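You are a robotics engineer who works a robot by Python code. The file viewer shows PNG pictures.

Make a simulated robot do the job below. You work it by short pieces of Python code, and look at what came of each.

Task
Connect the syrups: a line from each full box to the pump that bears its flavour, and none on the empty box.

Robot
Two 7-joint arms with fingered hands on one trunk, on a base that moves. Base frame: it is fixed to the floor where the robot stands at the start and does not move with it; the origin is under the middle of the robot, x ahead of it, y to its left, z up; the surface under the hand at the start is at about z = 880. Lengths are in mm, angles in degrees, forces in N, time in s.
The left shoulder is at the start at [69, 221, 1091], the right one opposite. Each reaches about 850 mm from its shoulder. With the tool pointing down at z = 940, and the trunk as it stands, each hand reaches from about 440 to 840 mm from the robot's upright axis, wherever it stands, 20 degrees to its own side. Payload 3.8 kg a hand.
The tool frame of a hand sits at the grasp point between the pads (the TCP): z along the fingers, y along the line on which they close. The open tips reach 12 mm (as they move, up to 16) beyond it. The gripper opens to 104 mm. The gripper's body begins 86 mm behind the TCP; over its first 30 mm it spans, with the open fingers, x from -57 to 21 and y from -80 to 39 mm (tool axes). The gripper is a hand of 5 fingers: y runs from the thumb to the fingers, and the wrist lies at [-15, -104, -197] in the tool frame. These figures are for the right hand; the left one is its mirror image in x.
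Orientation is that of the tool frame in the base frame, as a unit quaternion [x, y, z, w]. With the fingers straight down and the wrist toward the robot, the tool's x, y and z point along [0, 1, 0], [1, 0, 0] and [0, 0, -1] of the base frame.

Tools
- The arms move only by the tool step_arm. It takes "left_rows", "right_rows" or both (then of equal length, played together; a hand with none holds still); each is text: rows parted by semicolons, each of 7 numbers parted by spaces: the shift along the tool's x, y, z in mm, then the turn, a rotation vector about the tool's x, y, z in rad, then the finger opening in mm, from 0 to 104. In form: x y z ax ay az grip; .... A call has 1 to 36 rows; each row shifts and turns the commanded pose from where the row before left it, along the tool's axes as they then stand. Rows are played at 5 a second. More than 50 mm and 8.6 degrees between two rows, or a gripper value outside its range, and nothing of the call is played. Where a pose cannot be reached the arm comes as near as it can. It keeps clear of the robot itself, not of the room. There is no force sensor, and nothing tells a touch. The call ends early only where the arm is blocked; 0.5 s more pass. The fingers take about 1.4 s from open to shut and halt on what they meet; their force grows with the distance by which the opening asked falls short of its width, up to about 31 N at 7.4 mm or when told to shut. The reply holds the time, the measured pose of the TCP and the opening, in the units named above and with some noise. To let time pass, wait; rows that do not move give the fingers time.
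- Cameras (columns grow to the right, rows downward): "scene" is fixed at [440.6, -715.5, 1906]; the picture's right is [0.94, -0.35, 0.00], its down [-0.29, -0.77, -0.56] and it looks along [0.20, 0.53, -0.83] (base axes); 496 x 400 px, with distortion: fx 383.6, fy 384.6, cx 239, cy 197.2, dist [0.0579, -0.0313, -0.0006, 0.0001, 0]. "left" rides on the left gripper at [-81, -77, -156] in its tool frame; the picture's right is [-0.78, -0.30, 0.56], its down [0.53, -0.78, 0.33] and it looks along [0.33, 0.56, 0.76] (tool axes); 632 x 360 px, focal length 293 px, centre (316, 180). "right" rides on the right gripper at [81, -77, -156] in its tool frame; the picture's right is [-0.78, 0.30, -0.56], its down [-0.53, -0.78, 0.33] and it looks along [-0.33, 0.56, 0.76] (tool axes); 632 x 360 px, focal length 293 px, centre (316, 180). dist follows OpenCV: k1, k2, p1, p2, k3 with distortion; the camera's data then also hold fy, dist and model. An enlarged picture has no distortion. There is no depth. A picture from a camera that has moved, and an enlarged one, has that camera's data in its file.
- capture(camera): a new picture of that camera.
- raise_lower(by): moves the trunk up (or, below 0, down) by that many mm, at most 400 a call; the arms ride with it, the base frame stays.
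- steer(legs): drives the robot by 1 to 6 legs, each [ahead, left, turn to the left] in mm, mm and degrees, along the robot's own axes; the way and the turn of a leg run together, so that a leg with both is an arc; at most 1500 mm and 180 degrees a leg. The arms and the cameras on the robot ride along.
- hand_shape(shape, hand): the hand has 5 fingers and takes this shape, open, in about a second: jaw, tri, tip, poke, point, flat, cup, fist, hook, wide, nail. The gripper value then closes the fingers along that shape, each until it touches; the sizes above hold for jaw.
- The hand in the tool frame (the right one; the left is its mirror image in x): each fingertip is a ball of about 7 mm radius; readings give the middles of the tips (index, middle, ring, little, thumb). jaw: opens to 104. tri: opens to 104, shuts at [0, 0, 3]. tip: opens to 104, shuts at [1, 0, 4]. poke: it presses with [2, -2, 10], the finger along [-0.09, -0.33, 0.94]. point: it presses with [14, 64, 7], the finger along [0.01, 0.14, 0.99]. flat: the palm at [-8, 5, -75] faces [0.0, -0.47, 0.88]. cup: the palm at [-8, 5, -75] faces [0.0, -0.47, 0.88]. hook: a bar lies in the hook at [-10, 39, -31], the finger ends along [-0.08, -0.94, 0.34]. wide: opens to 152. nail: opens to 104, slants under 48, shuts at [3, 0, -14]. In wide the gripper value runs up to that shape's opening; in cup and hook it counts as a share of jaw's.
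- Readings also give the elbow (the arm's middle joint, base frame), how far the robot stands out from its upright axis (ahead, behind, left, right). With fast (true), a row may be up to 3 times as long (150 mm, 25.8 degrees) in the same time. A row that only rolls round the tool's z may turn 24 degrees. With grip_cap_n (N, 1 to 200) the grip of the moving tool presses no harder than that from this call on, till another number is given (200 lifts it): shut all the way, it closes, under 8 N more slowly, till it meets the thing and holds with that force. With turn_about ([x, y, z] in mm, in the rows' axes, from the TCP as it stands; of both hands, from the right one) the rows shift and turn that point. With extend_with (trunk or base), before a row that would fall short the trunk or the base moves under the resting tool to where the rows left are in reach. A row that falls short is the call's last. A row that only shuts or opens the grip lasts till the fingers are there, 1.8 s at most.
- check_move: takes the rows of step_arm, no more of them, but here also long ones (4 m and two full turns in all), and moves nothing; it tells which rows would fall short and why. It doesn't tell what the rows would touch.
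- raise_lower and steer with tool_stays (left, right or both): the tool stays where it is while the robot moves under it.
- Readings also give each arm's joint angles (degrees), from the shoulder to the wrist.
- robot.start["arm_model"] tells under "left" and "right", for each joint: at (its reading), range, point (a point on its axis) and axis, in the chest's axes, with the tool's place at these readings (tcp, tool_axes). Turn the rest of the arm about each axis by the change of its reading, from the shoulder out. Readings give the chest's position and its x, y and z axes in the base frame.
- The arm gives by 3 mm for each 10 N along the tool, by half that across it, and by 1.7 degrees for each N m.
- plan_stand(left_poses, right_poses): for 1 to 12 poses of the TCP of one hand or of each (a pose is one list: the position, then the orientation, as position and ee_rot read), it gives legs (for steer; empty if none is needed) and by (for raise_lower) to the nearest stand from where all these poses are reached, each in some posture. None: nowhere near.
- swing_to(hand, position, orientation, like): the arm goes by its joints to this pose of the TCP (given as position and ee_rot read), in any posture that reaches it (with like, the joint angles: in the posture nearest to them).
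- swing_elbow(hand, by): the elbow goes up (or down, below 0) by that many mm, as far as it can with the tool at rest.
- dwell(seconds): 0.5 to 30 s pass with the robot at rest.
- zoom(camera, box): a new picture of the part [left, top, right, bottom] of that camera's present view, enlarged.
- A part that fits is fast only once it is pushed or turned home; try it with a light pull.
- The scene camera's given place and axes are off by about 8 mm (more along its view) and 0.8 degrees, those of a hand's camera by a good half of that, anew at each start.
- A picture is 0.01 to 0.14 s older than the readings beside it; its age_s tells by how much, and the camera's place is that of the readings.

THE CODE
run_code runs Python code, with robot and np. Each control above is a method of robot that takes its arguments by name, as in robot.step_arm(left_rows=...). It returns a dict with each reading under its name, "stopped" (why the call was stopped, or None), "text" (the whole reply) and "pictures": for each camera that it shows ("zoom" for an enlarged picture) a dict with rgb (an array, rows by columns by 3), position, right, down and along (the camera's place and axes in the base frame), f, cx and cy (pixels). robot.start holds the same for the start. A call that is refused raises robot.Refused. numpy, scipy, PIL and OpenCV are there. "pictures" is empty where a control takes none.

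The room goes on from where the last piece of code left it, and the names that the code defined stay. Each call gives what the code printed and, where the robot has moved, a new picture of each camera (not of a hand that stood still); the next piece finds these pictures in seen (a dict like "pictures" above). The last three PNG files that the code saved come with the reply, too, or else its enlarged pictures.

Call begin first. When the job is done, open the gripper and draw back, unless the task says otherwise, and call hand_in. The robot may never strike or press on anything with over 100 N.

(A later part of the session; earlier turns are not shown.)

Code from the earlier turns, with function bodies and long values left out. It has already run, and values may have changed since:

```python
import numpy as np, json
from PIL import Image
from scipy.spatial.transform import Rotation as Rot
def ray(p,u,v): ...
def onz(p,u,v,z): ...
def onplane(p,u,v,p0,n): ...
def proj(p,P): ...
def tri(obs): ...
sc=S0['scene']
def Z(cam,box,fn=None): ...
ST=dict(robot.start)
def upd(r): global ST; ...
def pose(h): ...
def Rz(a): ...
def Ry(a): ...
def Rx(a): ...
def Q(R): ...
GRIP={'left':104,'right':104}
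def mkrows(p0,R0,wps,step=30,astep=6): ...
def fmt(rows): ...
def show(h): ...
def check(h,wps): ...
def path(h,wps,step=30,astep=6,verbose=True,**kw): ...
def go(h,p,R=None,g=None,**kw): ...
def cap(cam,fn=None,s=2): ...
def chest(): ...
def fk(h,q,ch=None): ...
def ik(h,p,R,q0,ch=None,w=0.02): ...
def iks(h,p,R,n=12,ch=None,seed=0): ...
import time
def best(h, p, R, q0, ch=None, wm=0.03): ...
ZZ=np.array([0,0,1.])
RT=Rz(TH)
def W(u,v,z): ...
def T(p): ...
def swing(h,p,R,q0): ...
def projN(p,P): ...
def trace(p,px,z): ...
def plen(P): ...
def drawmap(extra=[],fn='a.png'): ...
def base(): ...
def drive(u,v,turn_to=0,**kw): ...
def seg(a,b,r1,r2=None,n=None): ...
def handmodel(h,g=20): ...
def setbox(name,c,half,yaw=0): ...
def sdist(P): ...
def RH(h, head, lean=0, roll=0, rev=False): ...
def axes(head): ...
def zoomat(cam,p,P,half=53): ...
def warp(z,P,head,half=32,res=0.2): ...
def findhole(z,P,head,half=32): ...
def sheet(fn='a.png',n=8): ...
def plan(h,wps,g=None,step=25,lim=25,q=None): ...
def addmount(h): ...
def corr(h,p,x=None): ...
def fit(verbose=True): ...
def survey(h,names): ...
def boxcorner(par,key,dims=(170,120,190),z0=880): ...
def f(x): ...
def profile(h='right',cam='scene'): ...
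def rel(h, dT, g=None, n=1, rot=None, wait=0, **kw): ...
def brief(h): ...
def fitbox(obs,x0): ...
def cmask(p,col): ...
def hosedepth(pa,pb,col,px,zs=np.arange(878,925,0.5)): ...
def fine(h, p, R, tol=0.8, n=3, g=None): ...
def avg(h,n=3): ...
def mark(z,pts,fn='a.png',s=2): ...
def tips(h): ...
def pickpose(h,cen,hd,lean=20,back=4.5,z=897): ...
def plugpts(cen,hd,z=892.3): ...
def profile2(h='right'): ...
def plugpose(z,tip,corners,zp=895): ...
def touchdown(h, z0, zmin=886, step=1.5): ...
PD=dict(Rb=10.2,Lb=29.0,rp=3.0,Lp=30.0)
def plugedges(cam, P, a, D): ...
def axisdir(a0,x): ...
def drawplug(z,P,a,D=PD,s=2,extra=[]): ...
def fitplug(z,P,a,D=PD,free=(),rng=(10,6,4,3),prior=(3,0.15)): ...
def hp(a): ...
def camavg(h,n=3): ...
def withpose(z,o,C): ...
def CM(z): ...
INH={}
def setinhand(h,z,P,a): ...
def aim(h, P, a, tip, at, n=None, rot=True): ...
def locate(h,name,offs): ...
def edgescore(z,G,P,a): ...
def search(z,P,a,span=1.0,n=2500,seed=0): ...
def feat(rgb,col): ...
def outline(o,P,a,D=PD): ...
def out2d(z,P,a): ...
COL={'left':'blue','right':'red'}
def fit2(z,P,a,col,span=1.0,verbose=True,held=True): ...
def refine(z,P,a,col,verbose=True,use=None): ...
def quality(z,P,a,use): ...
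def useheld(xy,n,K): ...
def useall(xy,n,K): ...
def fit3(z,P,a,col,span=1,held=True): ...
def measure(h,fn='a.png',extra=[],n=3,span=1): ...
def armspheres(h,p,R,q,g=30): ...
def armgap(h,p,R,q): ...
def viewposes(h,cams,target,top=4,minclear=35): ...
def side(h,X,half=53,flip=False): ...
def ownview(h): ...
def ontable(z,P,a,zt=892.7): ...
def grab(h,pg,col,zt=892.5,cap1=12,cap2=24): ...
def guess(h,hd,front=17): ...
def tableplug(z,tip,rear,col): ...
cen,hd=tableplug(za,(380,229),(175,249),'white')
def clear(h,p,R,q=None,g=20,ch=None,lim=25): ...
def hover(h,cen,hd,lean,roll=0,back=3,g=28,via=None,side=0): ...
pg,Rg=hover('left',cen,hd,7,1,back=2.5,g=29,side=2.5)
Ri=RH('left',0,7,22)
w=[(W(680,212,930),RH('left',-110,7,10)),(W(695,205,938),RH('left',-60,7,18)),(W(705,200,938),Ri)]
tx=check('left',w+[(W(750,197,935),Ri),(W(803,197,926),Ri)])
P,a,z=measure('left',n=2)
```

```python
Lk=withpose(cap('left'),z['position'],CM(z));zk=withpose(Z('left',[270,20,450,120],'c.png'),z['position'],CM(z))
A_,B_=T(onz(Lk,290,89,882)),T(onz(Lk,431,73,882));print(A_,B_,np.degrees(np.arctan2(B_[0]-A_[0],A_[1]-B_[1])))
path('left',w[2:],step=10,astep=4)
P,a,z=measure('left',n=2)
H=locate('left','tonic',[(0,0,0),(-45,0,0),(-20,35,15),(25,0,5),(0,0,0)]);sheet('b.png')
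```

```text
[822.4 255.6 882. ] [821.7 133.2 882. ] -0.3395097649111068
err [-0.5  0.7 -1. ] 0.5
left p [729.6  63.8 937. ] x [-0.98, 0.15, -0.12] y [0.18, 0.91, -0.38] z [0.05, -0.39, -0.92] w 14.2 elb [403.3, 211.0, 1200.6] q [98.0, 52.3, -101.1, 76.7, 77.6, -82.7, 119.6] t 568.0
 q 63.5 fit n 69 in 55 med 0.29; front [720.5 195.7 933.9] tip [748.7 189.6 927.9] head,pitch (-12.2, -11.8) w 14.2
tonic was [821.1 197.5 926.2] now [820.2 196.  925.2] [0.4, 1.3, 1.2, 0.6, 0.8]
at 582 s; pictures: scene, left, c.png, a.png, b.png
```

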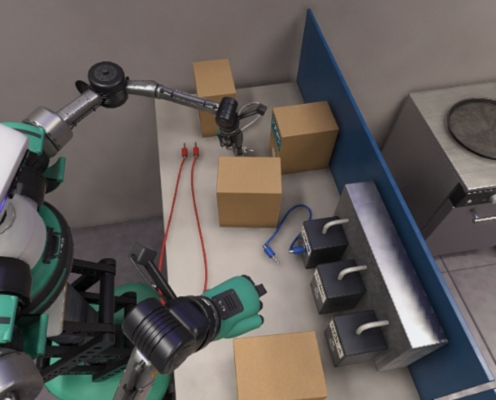

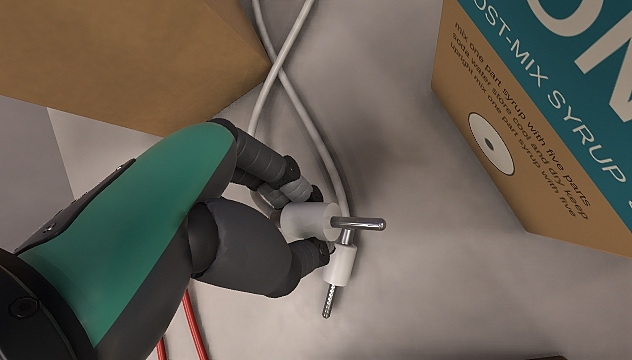

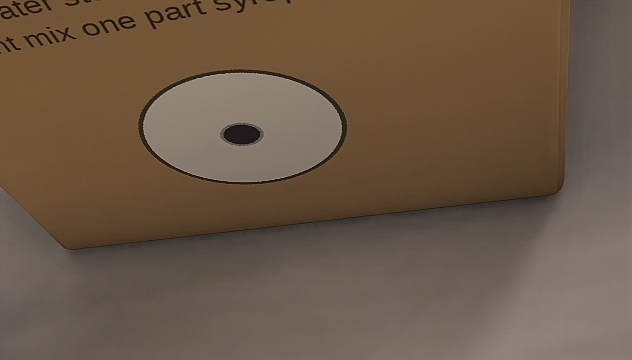

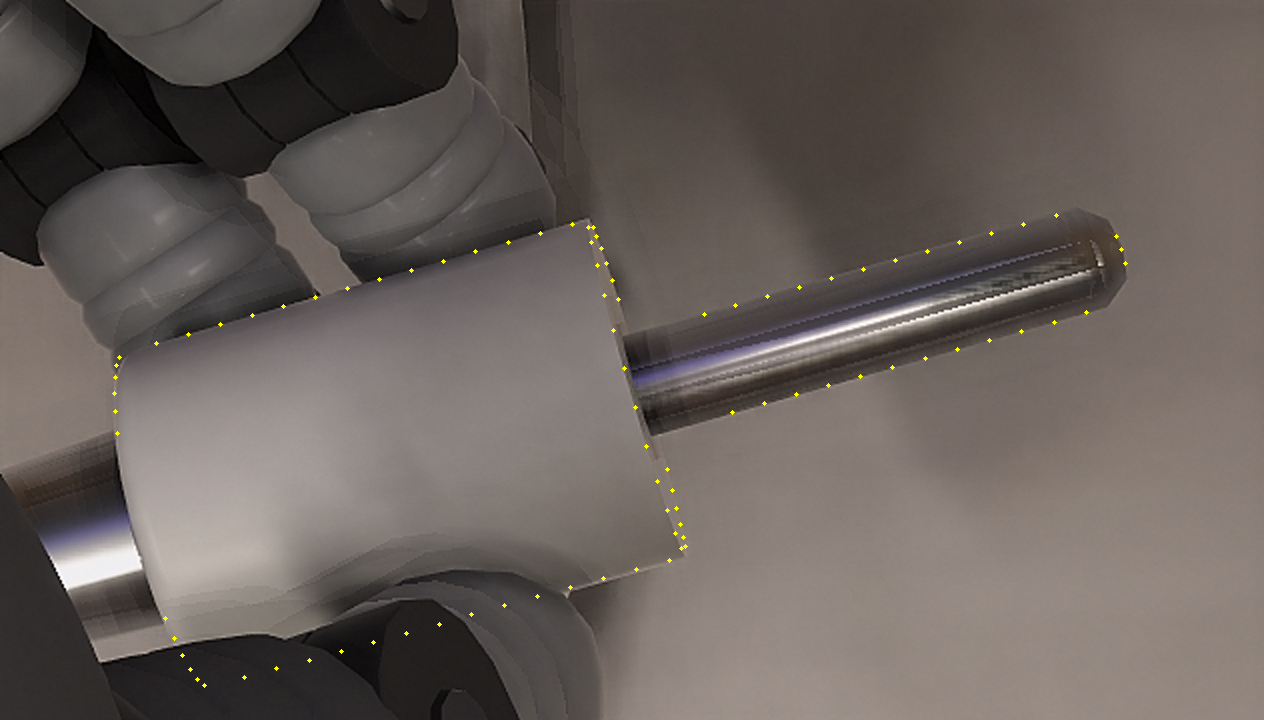

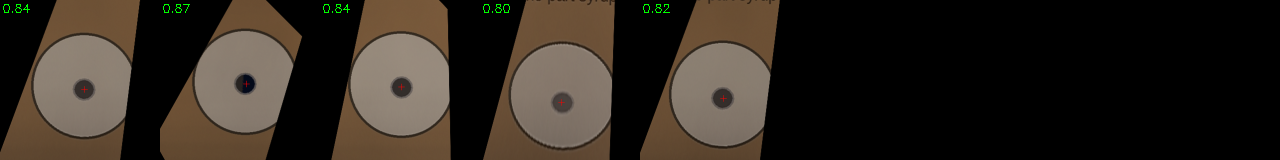

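```python
print(ST['left_width'],ST['left_fingertips'])
def clickpose(z,tip,front,depth):
    # tip and centre of the front face in pixels; depth = rough range of the front face; tries both tilts
    o,d1=ray(z,*front);_,d2=ray(z,*tip);P=o+d1*depth
    b=(P-o)@d2;disc=max(PD['Lp']**2-(depth**2-b*b),0);return [(P,(o+d2*(b+s*np.sqrt(disc))-P)/np.linalg.norm(o+d2*(b+s*np.sqrt(disc))-P)) for s in(-1,1)]
o,C=camavg('left',2)
z=withpose(Z('left',[265,180,395,254],'a.png'),o,C)
p,_=pose('left');c=proj(sc,p);zs=Z('scene',[c[0]-41,c[1]-33,c[0]+41,c[1]+33],'b.png')
```

```text
9.7 [[-7.7, 7.1, 2.5], [9.1, 8.8, 2.6], [25.4, -4.6, -65.7], [37.1, -4.6, -71.3], [-1.4, -8.2, 0.7]]
at 583 s; pictures: scene, left, a.png, b.png
```

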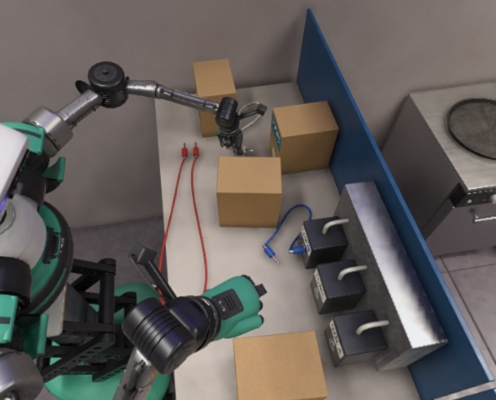

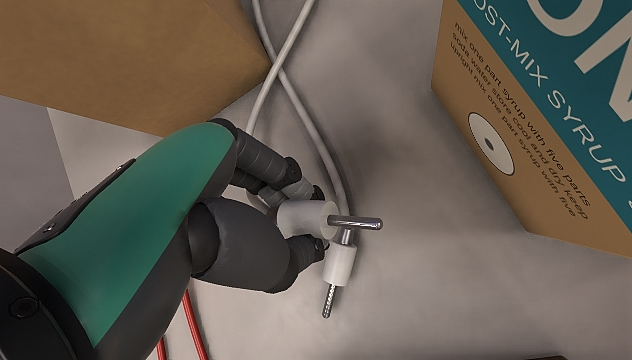

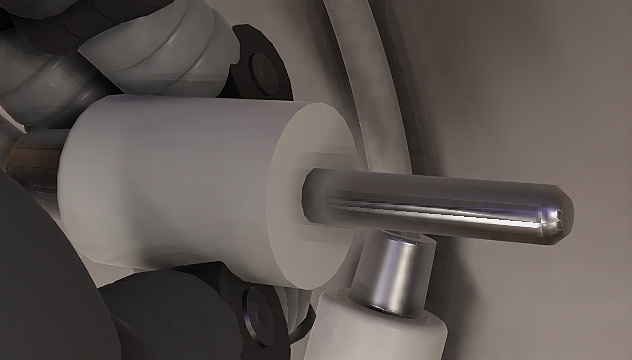

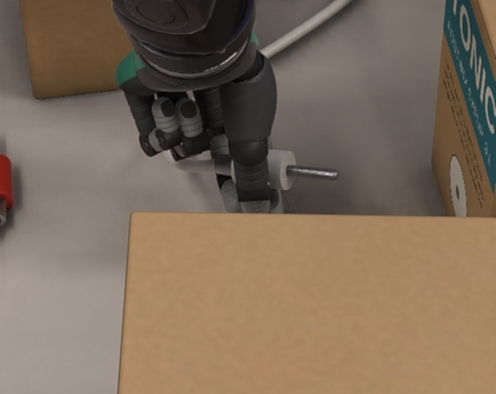

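```python
GRIP['left']=7
R0_=RH('left',5,3,10)
w=[(W(735,205,935),Ri),(W(745,212,920),R0_),(W(745,212,899),R0_)]
plan('left',w,g=45,lim=30);path('left',w,step=8,grip_cap_n=200)
i1=Z('left',[220,130,440,310])
upd(robot.step_arm(left_rows='0 0 0 0 0 0 20; 0 0 0 0 0 0 30; 0 0 0 0 0 0 48'));GRIP['left']=48
i2=Z('left',[220,130,440,310])
rel('left',[0,0,30],n=4,wait=1);i3=Z('left',[220,130,440,310])
Image.fromarray(np.vstack([i1['rgb'],i2['rgb'],i3['rgb']])).save('a.png')
```

```text
wp [735. 205. 935.] q [  98.   46. -102.   65.   80.  -81.  115.] e 0.0 elb [ 380.  261. 1200.]
 wp [745. 212. 920.] q [  97.   35. -107.   54.   75.  -87.  118.] e 0.0 elb [ 411.  215. 1194.]
 wp [745. 212. 899.] q [  95.   34. -107.   53.   75.  -85.  118.] e 0.0 elb [ 413.  211. 1185.]
 near: {'table': (4, ('hand', [9.0, 28.0, 4.0]), [745.0, 212.0, 899.0]), 'tonic': (-15, ('hand', [-85.0, -84.0, -165.0]), [745.0, 212.0, 899.0]), 'cola': (25, 'arm', [745.0, 212.0, 899.0])}
err [-0.9  0.2 -0.8] 0.3
left p [770.7  67.5 898.2] x [-0.99, 0.1, -0.05] y [0.1, 0.98, -0.18] z [0.03, -0.18, -0.98] w 7.6 elb [443.0, 132.9, 1186.3] q [93.8, 34.2, -106.1, 52.5, 73.9, -85.1, 117.9] t 585.8
at 589 s; pictures: scene, left, a.png
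```

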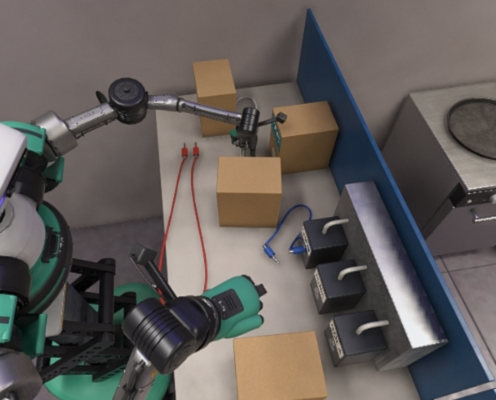

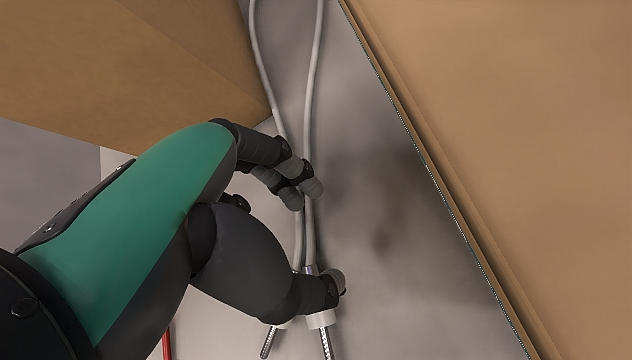

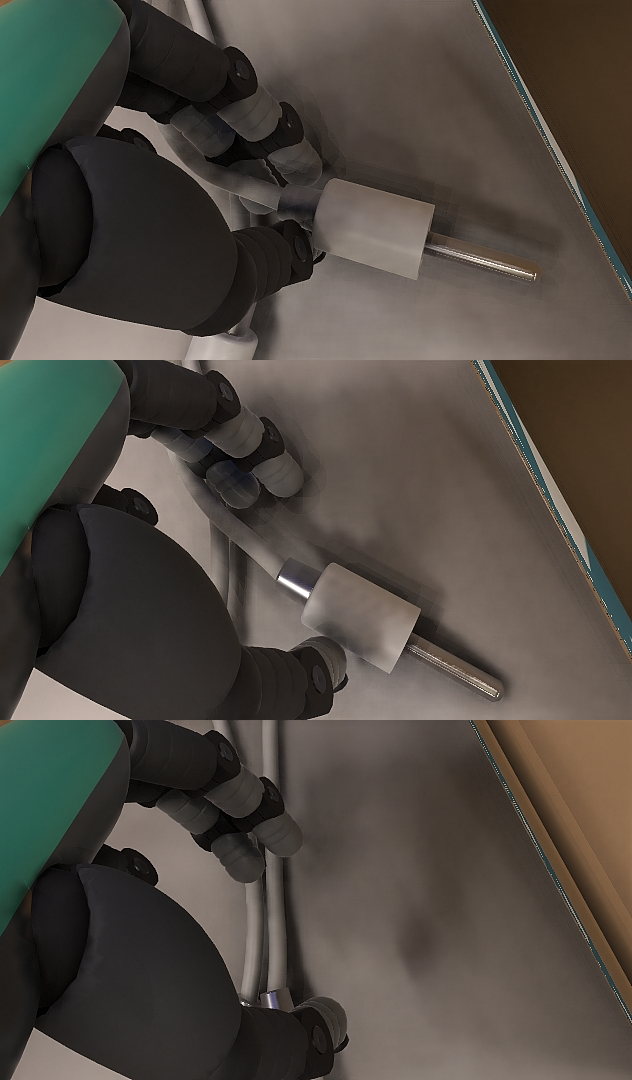

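```python
def plan(h,wps,g=None,step=25,lim=25,q=None,quiet=False):
    p,R=pose(h);q=np.array(ST[h+'_joint angles'] if q is None else q);worst={};EM=0;gap=1e9
    for w in wps:
        p1=np.array(w[0],float);R1=w[1] if len(w)>1 and w[1] is not None else R
        rv=Rot.from_matrix(R.T@R1).as_rotvec();n=int(max(1,np.linalg.norm(p1-p)/step,np.linalg.norm(rv)/0.15));em=0
        for t in np.linspace(0,1,n+1)[1:]:
            pp=p+(p1-p)*t;RR=R@Rot.from_rotvec(rv*t).as_matrix()
            q,e=ik(h,pp,RR,q);em=max(em,e);gap=min(gap,armgap(h,pp,RR,q))
            for k,v in clear(h,pp,RR,q,g=g or max(20,GRIP[h]),lim=lim).items():
                if k not in worst or v[0]<worst[k][0]: worst[k]=v+(T(pp).round().tolist(),)
        if not quiet: print(' wp',T(p1),'q',q.round(),'e',round(em,1),'elb',T(fk(h,q)[2][3]).round())
        p,R=p1,R1;EM=max(EM,em)
    print(' near:',worst,'armgap',round(gap));return worst,EM,gap
class Unsafe(Exception): pass
def safe(h,wps,minc=8,ignore=('table',),g=None,quiet=True,**kw):
    worst,em,gap=plan(h,wps,g=g,quiet=quiet);tx=check(h,wps)
    bad={k:v for k,v in worst.items() if v[0]<(minc if k not in ignore else -3)}
    if bad or gap<10 or 'every row' not in tx: raise Unsafe(str(bad)+' gap %d '%gap+tx)
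    kw.setdefault('verbose',False);return path(h,wps,**kw)
rel('left',[-30,0,40],n=4)
safe('left',[(W(700,225,1030),RH('left',-30,5,10)),(W(700,235,1070),RH('left',-95,5,5),32)])
o,C=camavg('left',2);Lg=withpose(cap('left'),o,C);c=proj(Lg,W(705,185,892))
za=withpose(Z('left',[c[0]-90,c[1]-51,c[0]+90,c[1]+51],'a.png'),o,C)
zz=withpose(zoomat('left',Lg,H),o,C);uv,s,vis=findhole(zz,H,0);print('tonic port',T(onz(zz,*uv,H[2])),T(H))
```

```text
near: {} armgap 332
tonic port [819.6 197.5 925.2] [820.2 196.  925.2]
at 595 s; pictures: scene, left, a.png
```

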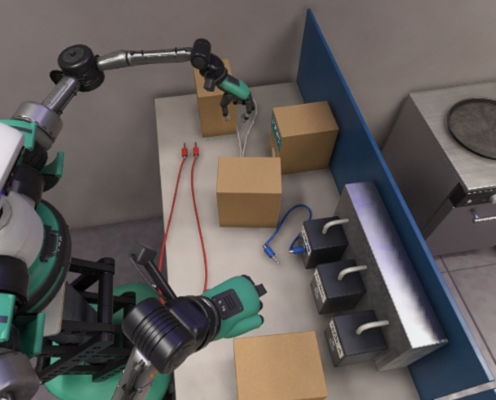

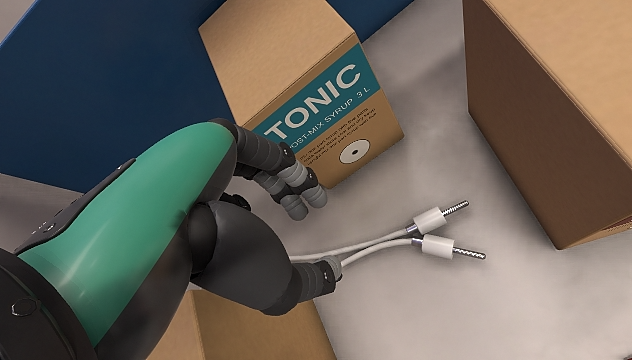

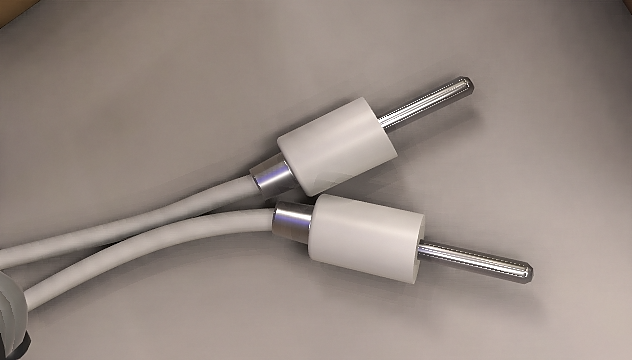

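```python
cen2,hd2=tableplug(za,(533,273),(310,227),'white');print(cen2,hd2)
cen,hd=tableplug(za,(473,84),(290,168),'white');print(cen,hd)
def hover(h,cen,hd,lean,roll=0,back=3,g=28,via=None,side=0,minc=5):
    pg,Rg=pickpose(h,cen,hd,lean=lean,back=back,z=893.5);Rg=RH(h,hd,lean,roll);pg=pg+side*Rg[:,1]*[1,1,0]
    w=(via or [])+[(pg+[0,0,130],Rg,g),(pg+[0,0,35],Rg,g)]
    worst,em,gap=plan(h,w+[(pg,Rg)],g=g,lim=25);tx=check(h,w+[(pg,Rg)])
    if 'every row' not in tx or gap<10 or any(v[0]<minc for k,v in worst.items() if k!='table'): raise Unsafe(tx)
    path(h,w,verbose=False);pm,Rm=fine(h,pg+[0,0,35],Rg);print(T(pm),T(pg));show(h)
    z=corr(h,Z(h,[250,170,460,290] if h=='left' else [172,170,382,290]));tp=tips(h)
    mark(z,[(tp[i]-35*ZZ,(255,255,0)) for i in((0,1,4) if ST[h+'_shape']=='tri' else(0,4))]+[(x,(255,0,0)) for x in plugpts(cen,hd,892.7)]);return pg,Rg
for lean,roll in[(7,0),(7,3)]:
  for back in(2,-22):
    p,R=pickpose('left',cen,hd,lean,back,894);R=RH('left',hd,lean,roll);q,e=ik('left',p,R,ST['left_joint angles']);print(lean,roll,back,q.round(),{k:v for k,v in clear('left',p,R,q,g=28,lim=30).items() if k!='table'})
```

```text
 q 93.5 fit n 89 in 87 med 0.24;[672.2 172.2 895. ] (-134.7, -0.2)
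[682.7 182.6 892.7] -134.7
 q 84.7 fit n 79 in 73 med 0.02;[707.8 159.8 896.7] (-96.0, -2.5)
[710.4 174.2 892.7] -96.0
7 0 2 [  89.   63. -101.   85.   81.  -36.   23.] {'cola': (3, ('hand', [-85.0, -84.0, -165.0]))}
7 0 -22 [  89.   62. -101.   88.   76.  -37.   30.] {'cola': (-15, ('hand', [-85.0, -84.0, -165.0]))}
7 3 2 [  90.   61. -101.   82.   85.  -40.   21.] {'cola': (2, ('hand', [-85.0, -84.0, -165.0]))}
7 3 -22 [  90.   60. -101.   85.   80.  -40.   27.] {'cola': (-21, ('hand', [-85.0, -84.0, -165.0]))}
at 595 s; pictures: b.png
```

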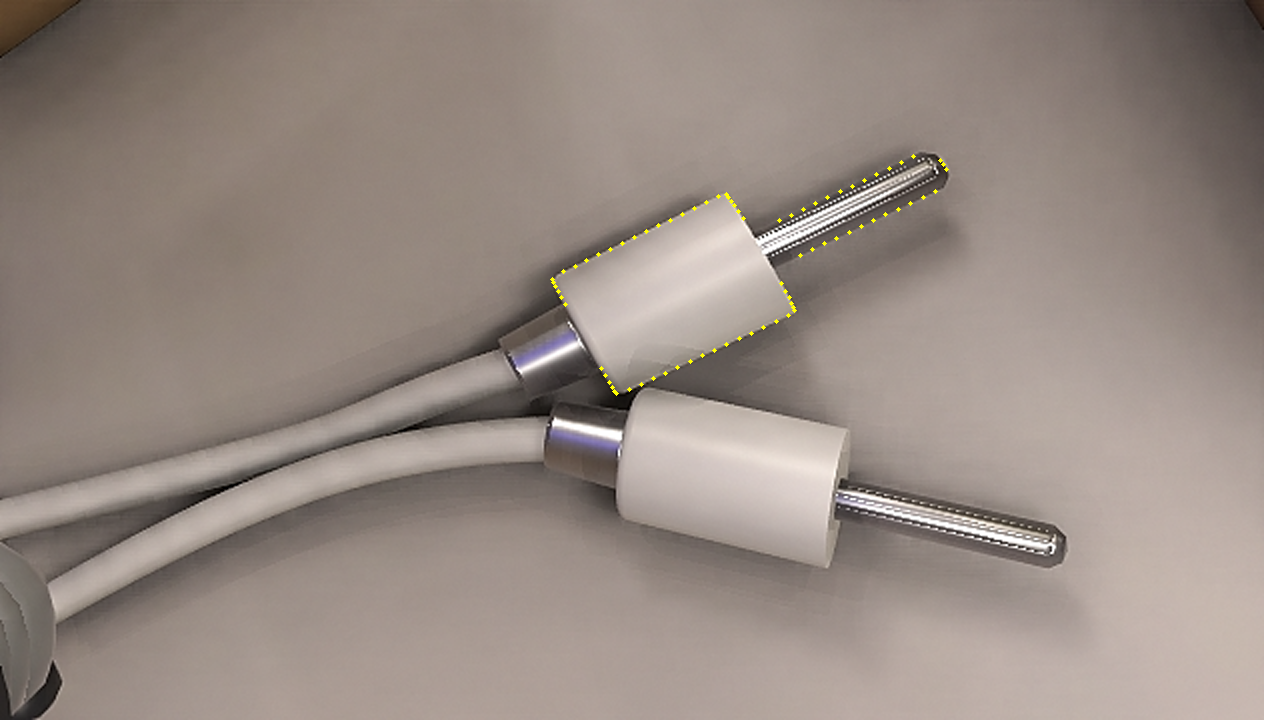

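```python
cen,hd=cen2,hd2
pg,Rg=pickpose('left',cen,hd,7,2.5,893.5);Rg=RH('left',hd,7,1);plan('left',[(pg+[0,0,130],Rg),(pg,Rg)],g=28)
pf,Rg=hover('left',cen,hd,7,1,back=-31,g=28,side=-1)
```

```text
wp [ 684.5  184.4 1023.5] q [ 96.  63. -89.  73. 116. -66. -37.] e 0.0 elb [ 313.  317. 1208.]
 wp [684.5 184.4 893.5] q [ 82.  60. -91.  69. 120. -53. -46.] e 0.0 elb [ 321.  308. 1166.]
 near: {'table': (2, ('hand', [9.0, 20.0, 4.0]), [684.0, 184.0, 893.0]), 'empty': (15, 'arm', [684.0, 184.0, 893.0])} armgap 332
 wp [ 660.2  161.3 1023.5] q [ 97.  67. -90.  84. 114. -63. -31.] e 0.0 elb [ 294.  328. 1210.]
 wp [660.2 161.3 928.5] q [ 88.  66. -93.  82. 116. -52. -37.] e 0.0 elb [ 299.  325. 1184.]
 wp [660.2 161.3 893.5] q [ 84.  64. -94.  80. 117. -49. -40.] e 0.0 elb [ 303.  321. 1173.]
 near: {'table': (2, ('hand', [9.0, 20.0, 4.0]), [660.0, 161.0, 893.0])} armgap 332
[657.5 160.9 927.9] [660.2 161.3 893.5]
left p [680.   33.2 929.3] x [0.82, 0.56, -0.13] y [0.57, -0.82, -0.02] z [-0.11, -0.06, -0.99] w 27.2 elb [356.9, 262.8, 1185.5] q [90.4, 65.8, -95.5, 82.1, 116.6, -52.8, -36.8] t 604.0
at 604 s; pictures: scene, left, a.png
```

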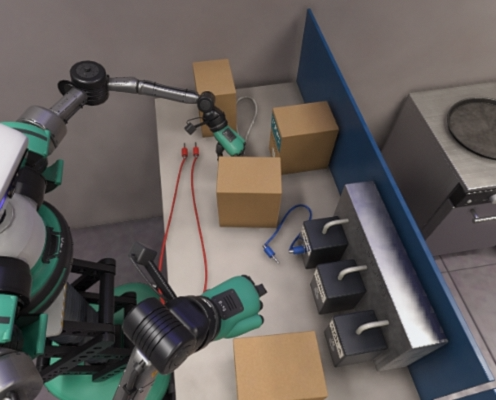

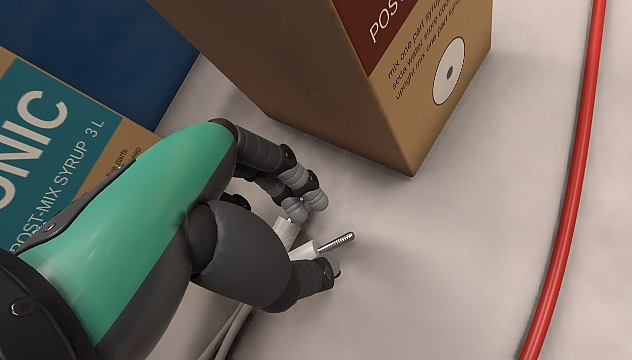

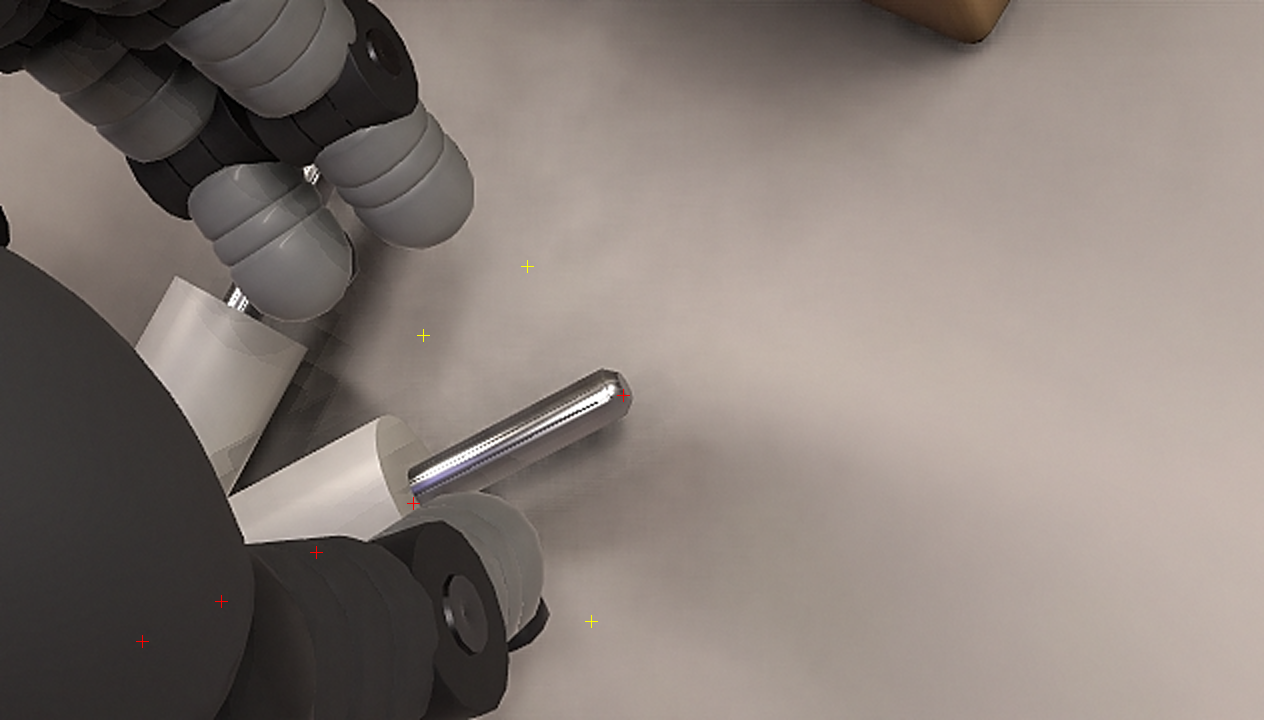

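```python
ax=np.array([np.cos(np.radians(hd)),np.sin(np.radians(hd)),0])
pm,_=avg('left',2);d=T(pf-pm);rel('left',[d[0],d[1],897.5-pm[2]],n=5,wait=1)
rel('left',-10*ax,n=3);upd(robot.step_arm(left_rows='0 0 0 0 0 0 40'));GRIP['left']=40
rel('left',-23*ax,n=6,wait=2)
o,C=camavg('left',2);z=withpose(Z('left',[250,170,420,267]),o,C);brief('left')
tp=tips('left');mark(z,[(tp[i],(255,255,0)) for i in(0,1,4)]+[(x,(255,0,0)) for x in plugpts(cen,hd,892.7)]);
```

```text
left [683.6 184.1 896.1] w 38.7 t 610.7
at 611 s; pictures: scene, left, a.png
```

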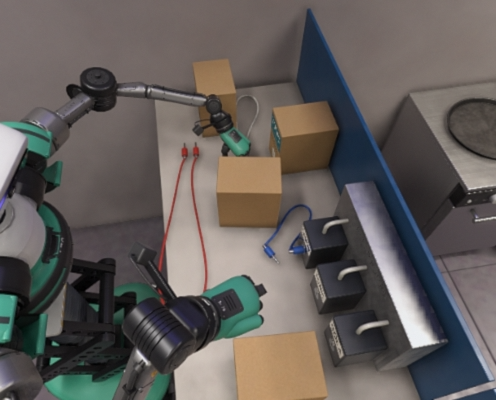

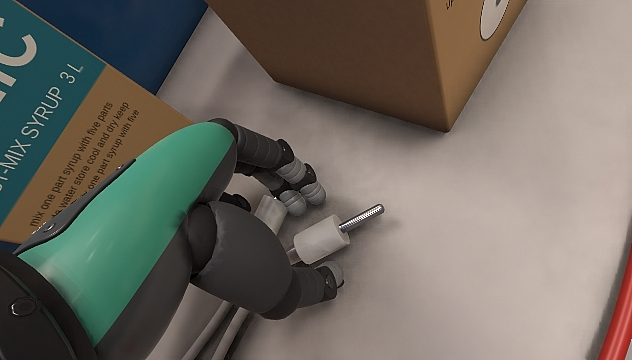

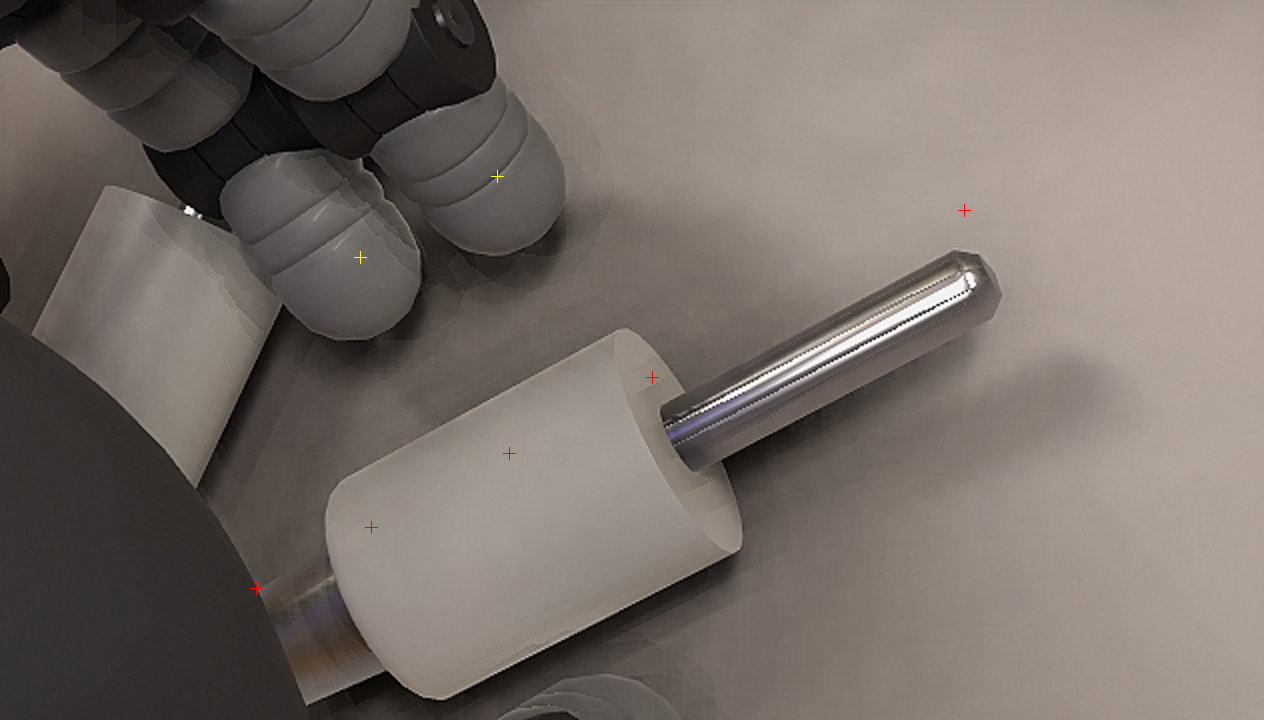

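```python
_,R=pose('left');lat=T(R[:,1])*[1,1,0]
rel('left',-5*lat+[0,0,-2.2],n=2,wait=1);pm,_=avg('left',2);print(T(pm))
upd(robot.step_arm(left_rows='0 0 0 0 0 0 24; 0 0 0 0 0 0 19; 0 0 0 0 0 0 14; 0 0 0 0 0 0 14',grip_cap_n=200));GRIP['left']=14
print(ST['left_width'],ST['left_fingertips'])
rel('left',[0,0,12],n=3,wait=1);print(ST['left_width'],ST['left_fingertips'])
guess('left',hd);P,a,z=measure('left',n=2)
```

```text
[679.8 189.7 893.8]
18.1 [[-9.2, 15.8, 4.7], [9.1, 15.7, 3.3], [25.4, -5.5, -64.2], [36.0, -6.5, -69.8], [0.1, -14.4, 1.8]]
16.7 [[-8.1, 14.4, 4.0], [9.0, 14.8, 2.4], [24.9, -5.6, -65.1], [36.2, -5.6, -70.5], [-1.4, -14.7, 1.8]]
 q 70.9 fit n 70 in 60 med 0.31; front [666.8 176.7 902.5] tip [646.  155.8 902.9] head,pitch (-134.9, 0.8) w 16.7
at 617 s; pictures: scene, left, a.png
```

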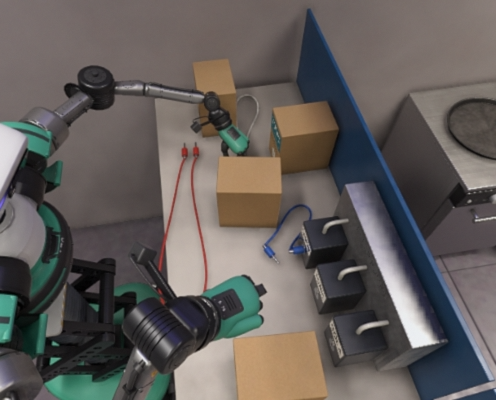

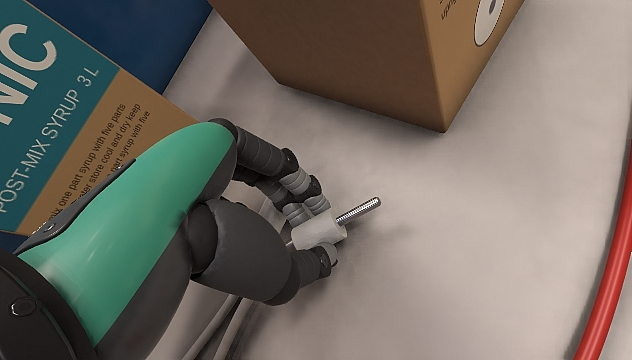

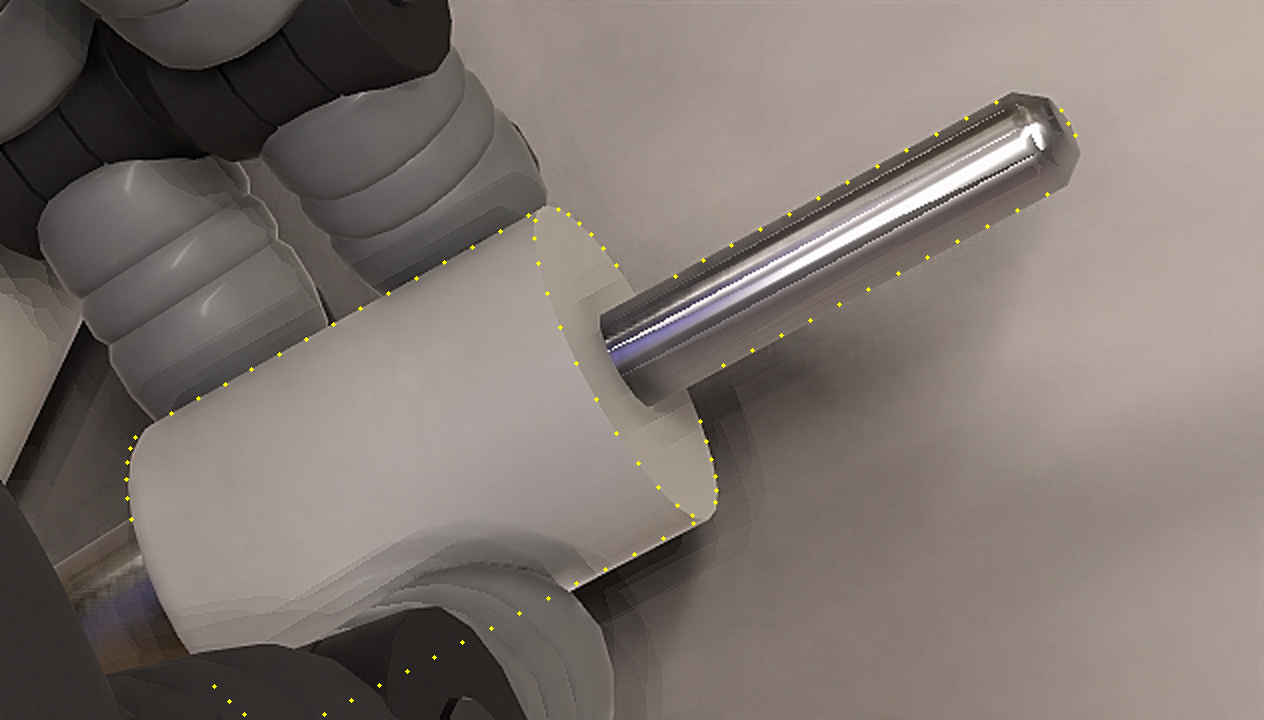

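```python
upd(robot.step_arm(left_rows='0 0 0 0 0 0 10.5; 0 0 0 0 0 0 10.5'));GRIP['left']=10.5;print(ST['left_width'])
Ri=RH('left',0,7,15)
w=[(W(660,185,925),RH('left',-130,7,6)),(W(615,185,928),RH('left',-105,7,10)),(W(605,190,930),RH('left',-60,7,12))]
safe('left',w,step=10,astep=4)
P,a,z=measure('left',n=2);print(ST['left_fingertips'])
```

```text
14.4
 near: {} armgap 332
 q 66.7 fit n 69 in 61 med 0.28; front [610.4 175.9 929.8] tip [624.1 149.9 931.4] head,pitch (-62.3, 3.1) w 14.9
[[-7.7, 14.8, 4.0], [7.7, 14.7, 3.7], [24.9, -5.6, -65.1], [36.2, -5.6, -70.5], [-1.8, -14.9, 2.6]]
at 624 s; pictures: scene, left, a.png
```

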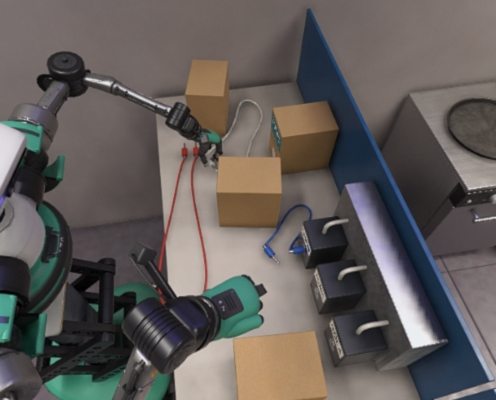

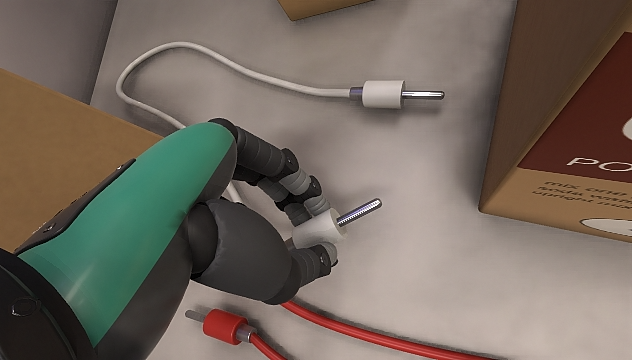

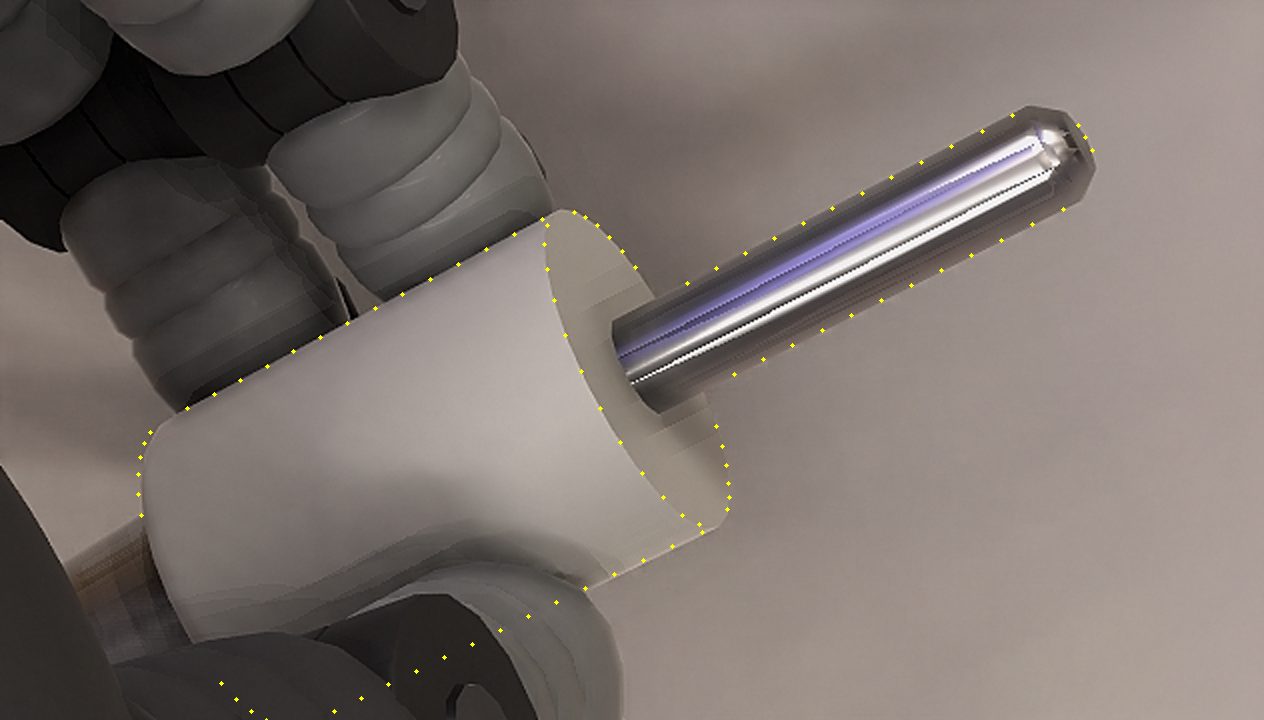

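```python
ze=Z('scene',[165,45,285,165],'a.png')
for n,(u,v) in dict(NL=(484,157),NR=(498,243),FR=(592,232),FL=(569,149)).items(): print('start',n,T(onz(sc,u/2.5,v/2.5,1070)))
```

```text
start NL [ 604.3  511.6 1070. ]
start NR [ 603.7  338.9 1070. ]
start FR [ 725.   339.2 1070. ]
start FL [ 721.5  509.4 1070. ]
at 624 s; pictures: a.png
```

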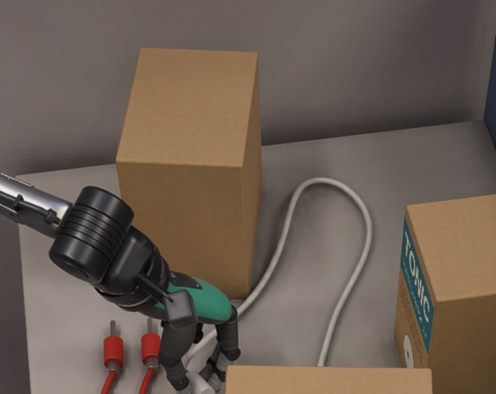

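```python
def emptypose(z,px):
    P=np.array([T(onz(z,u,v,1070))[:2] for u,v in px]);c=P.mean(0);d=(P[0]+P[3]-P[1]-P[2]);yaw=np.degrees(np.arctan2(d[1],d[0]))-90
    print('corners',P.round().tolist(),'centre',c,'yaw',round(yaw,1));return c,yaw
E0=emptypose(sc,[(x/2.5,y/2.5) for x,y in[(484,157),(498,243),(592,232),(569,149)]])
E1=emptypose(ze,[(140,48),(116,162),(244,165),(258,52)])
setbox('empty',(E1[0][0]-4,E1[0][1]+9,977),(63,89,95),E1[1])
```

```text
corners [[604.0, 512.0], [604.0, 339.0], [725.0, 339.0], [722.0, 509.0]] centre [663.7 424.8] yaw 0.5
corners [[602.0, 529.0], [561.0, 358.0], [682.0, 333.0], [722.0, 501.0]] centre [641.6 430.3] yaw -13.3
at 624 s; pictures: none, as the robot has not moved
```

```python
Ri=RH('left',0,8,18)
w=[(W(640,195,934),RH('left',-30,8,15)),(W(700,197,934),Ri)]
safe('left',w,step=10,astep=4)
P,a,z=measure('left',n=2);print(ST['left_fingertips'])
ze=Z('scene',[165,45,285,165],'b.png')
```

```text
near: {} armgap 332
 q 60.5 fit n 65 in 60 med 0.29; front [716.4 194.7 932.7] tip [745.5 195.2 936.8] head,pitch (0.9, 8.0) w 15.2
[[-7.5, 15.1, 3.0], [9.5, 14.9, 3.7], [24.9, -5.6, -65.1], [36.2, -5.6, -70.5], [-1.2, -15.2, 3.6]]
at 631 s; pictures: scene, left, a.png, b.png
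```

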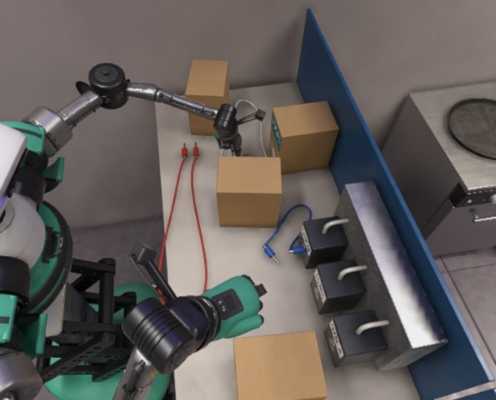

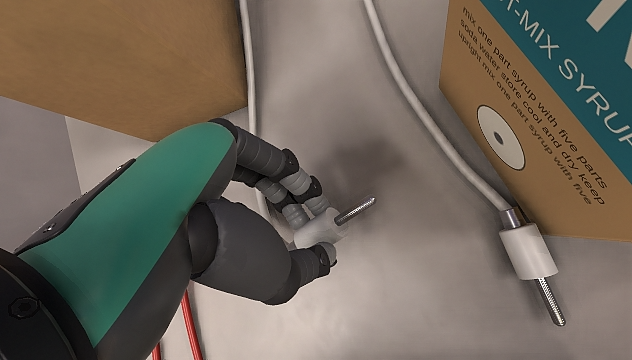

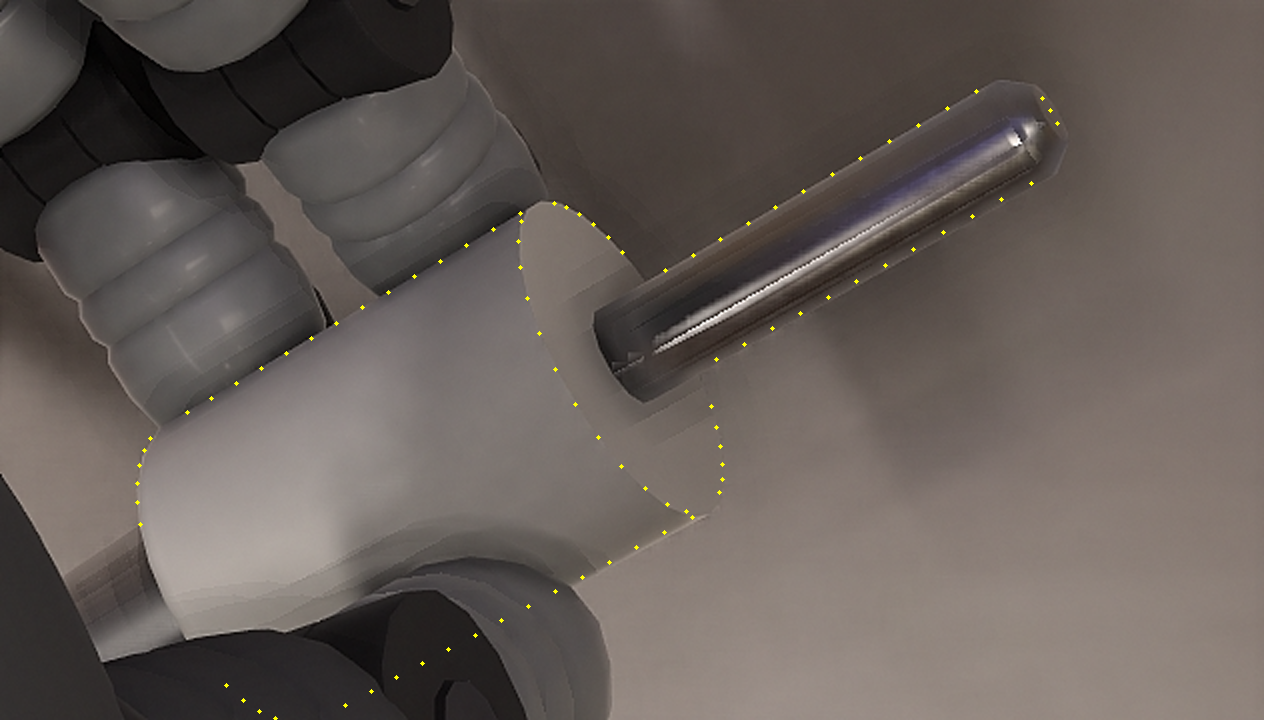

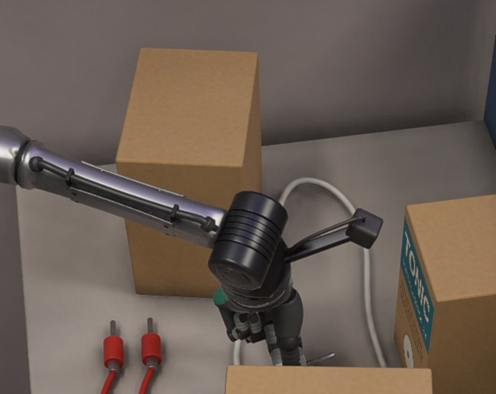

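```python
r=upd(robot.raise_lower(by=-70,tool_stays='both'));print(r['stopped'],T(ST['chest position']),ST['trunk travel left (down, up)']);show('left')
for lean in(0,4,8):
    R=RH('left',0,lean,20);p=W(800,197,926);q,e=ik('left',p,R,ST['left_joint angles']);print(lean,q.round(),round(e,1),clear('left',p,R,q,g=18,lim=30))
P,a,z=measure('left',n=2)
```

```text
None [ 134.7 -149.4 1128.3] [-205.0, 251.0]
left p [725.5  61.1 935. ] x [-0.98, 0.14, -0.13] y [0.17, 0.93, -0.31] z [0.08, -0.33, -0.94] w 15.2 elb [410.8, 225.6, 1149.6] q [109.5, 56.2, -98.9, 86.6, 75.8, -93.8, 123.6] t 632.7
0 [104.  23. -97.  26.  79. -92.  93.] 0.1 {'tonic': (-5, ('hand', [-0.0, -45.0, -125.0]))}
4 [105.  30. -97.  39.  79. -90. 101.] 0.0 {'tonic': (3, ('hand', [-0.0, -45.0, -125.0]))}
8 [105.  35. -97.  48.  78. -87. 108.] 0.0 {'tonic': (4, ('hand', [-9.0, 15.0, 4.0]))}
 q 61.7 fit n 69 in 54 med 0.36; front [717.1 195.2 935.1] tip [744.7 197.1 945.1] head,pitch (3.9, 19.8) w 14.8
at 634 s; pictures: scene, a.png
```

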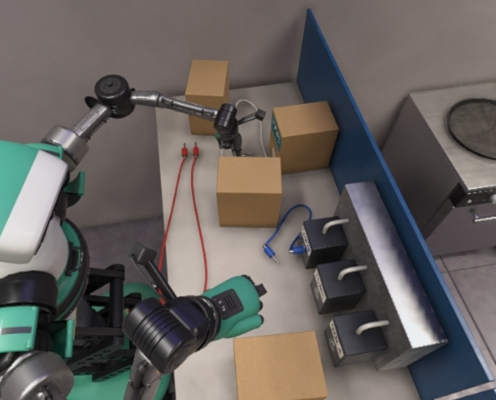

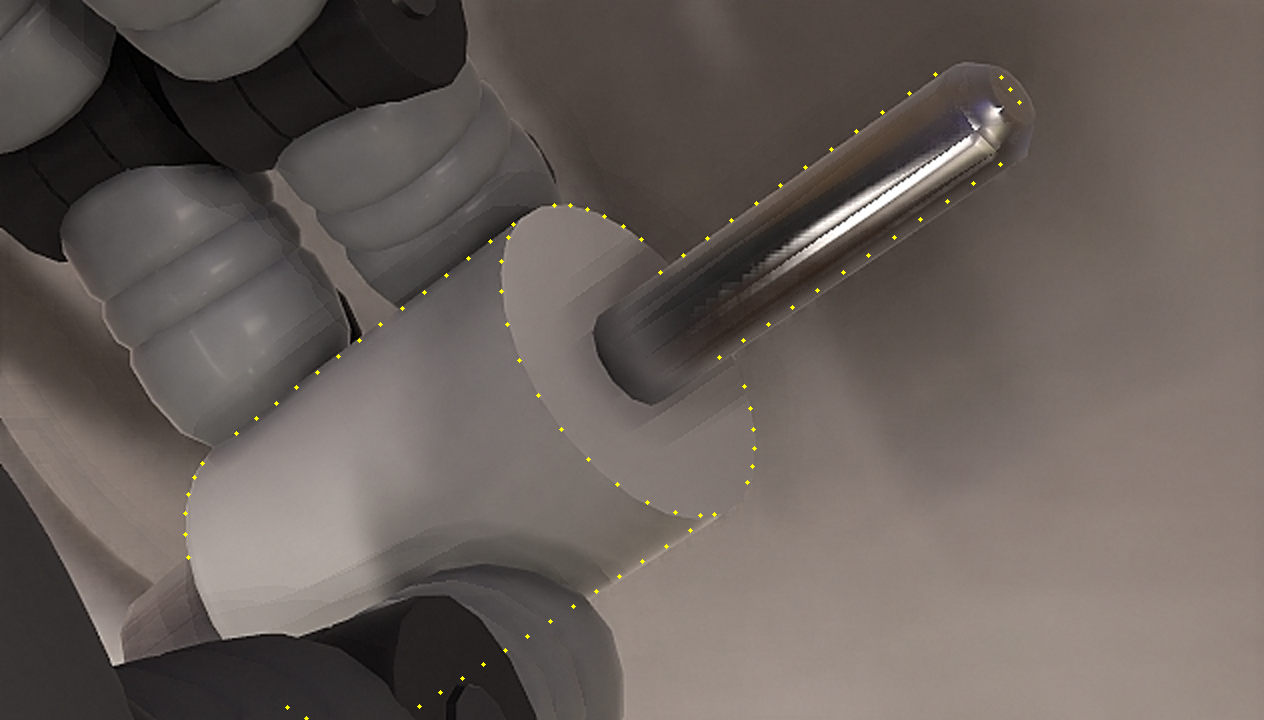

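```python
def track(h,starts=(0,),ret=False):
    c=corr(h,cap(h));P=c['position']+CM(c)@INH[h][0];a=CM(c)@INH[h][1];u=proj(c,P)
    z=withpose(Z(h,[u[0]-60,u[1]-34,u[0]+60,u[1]+34]),c['position'],CM(c));r=P-z['position'];r/=np.linalg.norm(r);cs=[]
    for dp in starts:
        aa=a-dp*r;aa/=np.linalg.norm(aa);c_=refine(z,P-a*16+aa*16,aa,COL[h],False,useheld);cs.append(refine(z,*c_,COL[h],False,useheld))
    qs=[quality(z,*c_,useheld) for c_ in cs];P,a=cs[int(np.argmax(qs))];setinhand(h,z,P,a)
    print(' t',ST['time_s'],'q',round(max(qs)),'tip',T(P+a*PD['Lp']),hp(a),'w',ST[h+'_width']);return P,a,z
for i in range(4):
    upd(robot.dwell(seconds=0.5));t=time.time();P,a,z=track('left',(-0.1,0,0.1,0.2));print(round(time.time()-t,2))
Image.fromarray(drawplug(z,P,a)).save('a.png')
```

```text
t 634.3 q 60 tip [744.4 197.5 945.4] (4.5, 20.6) w 15.1
2.34
 t 634.8 q 58 tip [744.4 197.8 944.8] (4.7, 20.1) w 14.7
2.16
 t 635.3 q 59 tip [744.5 197.7 945. ] (4.7, 20.1) w 14.7
2.15
 t 635.8 q 60 tip [744.6 197.5 945. ] (4.6, 20.0) w 14.6
2.5
at 636 s; pictures: scene, a.png
```

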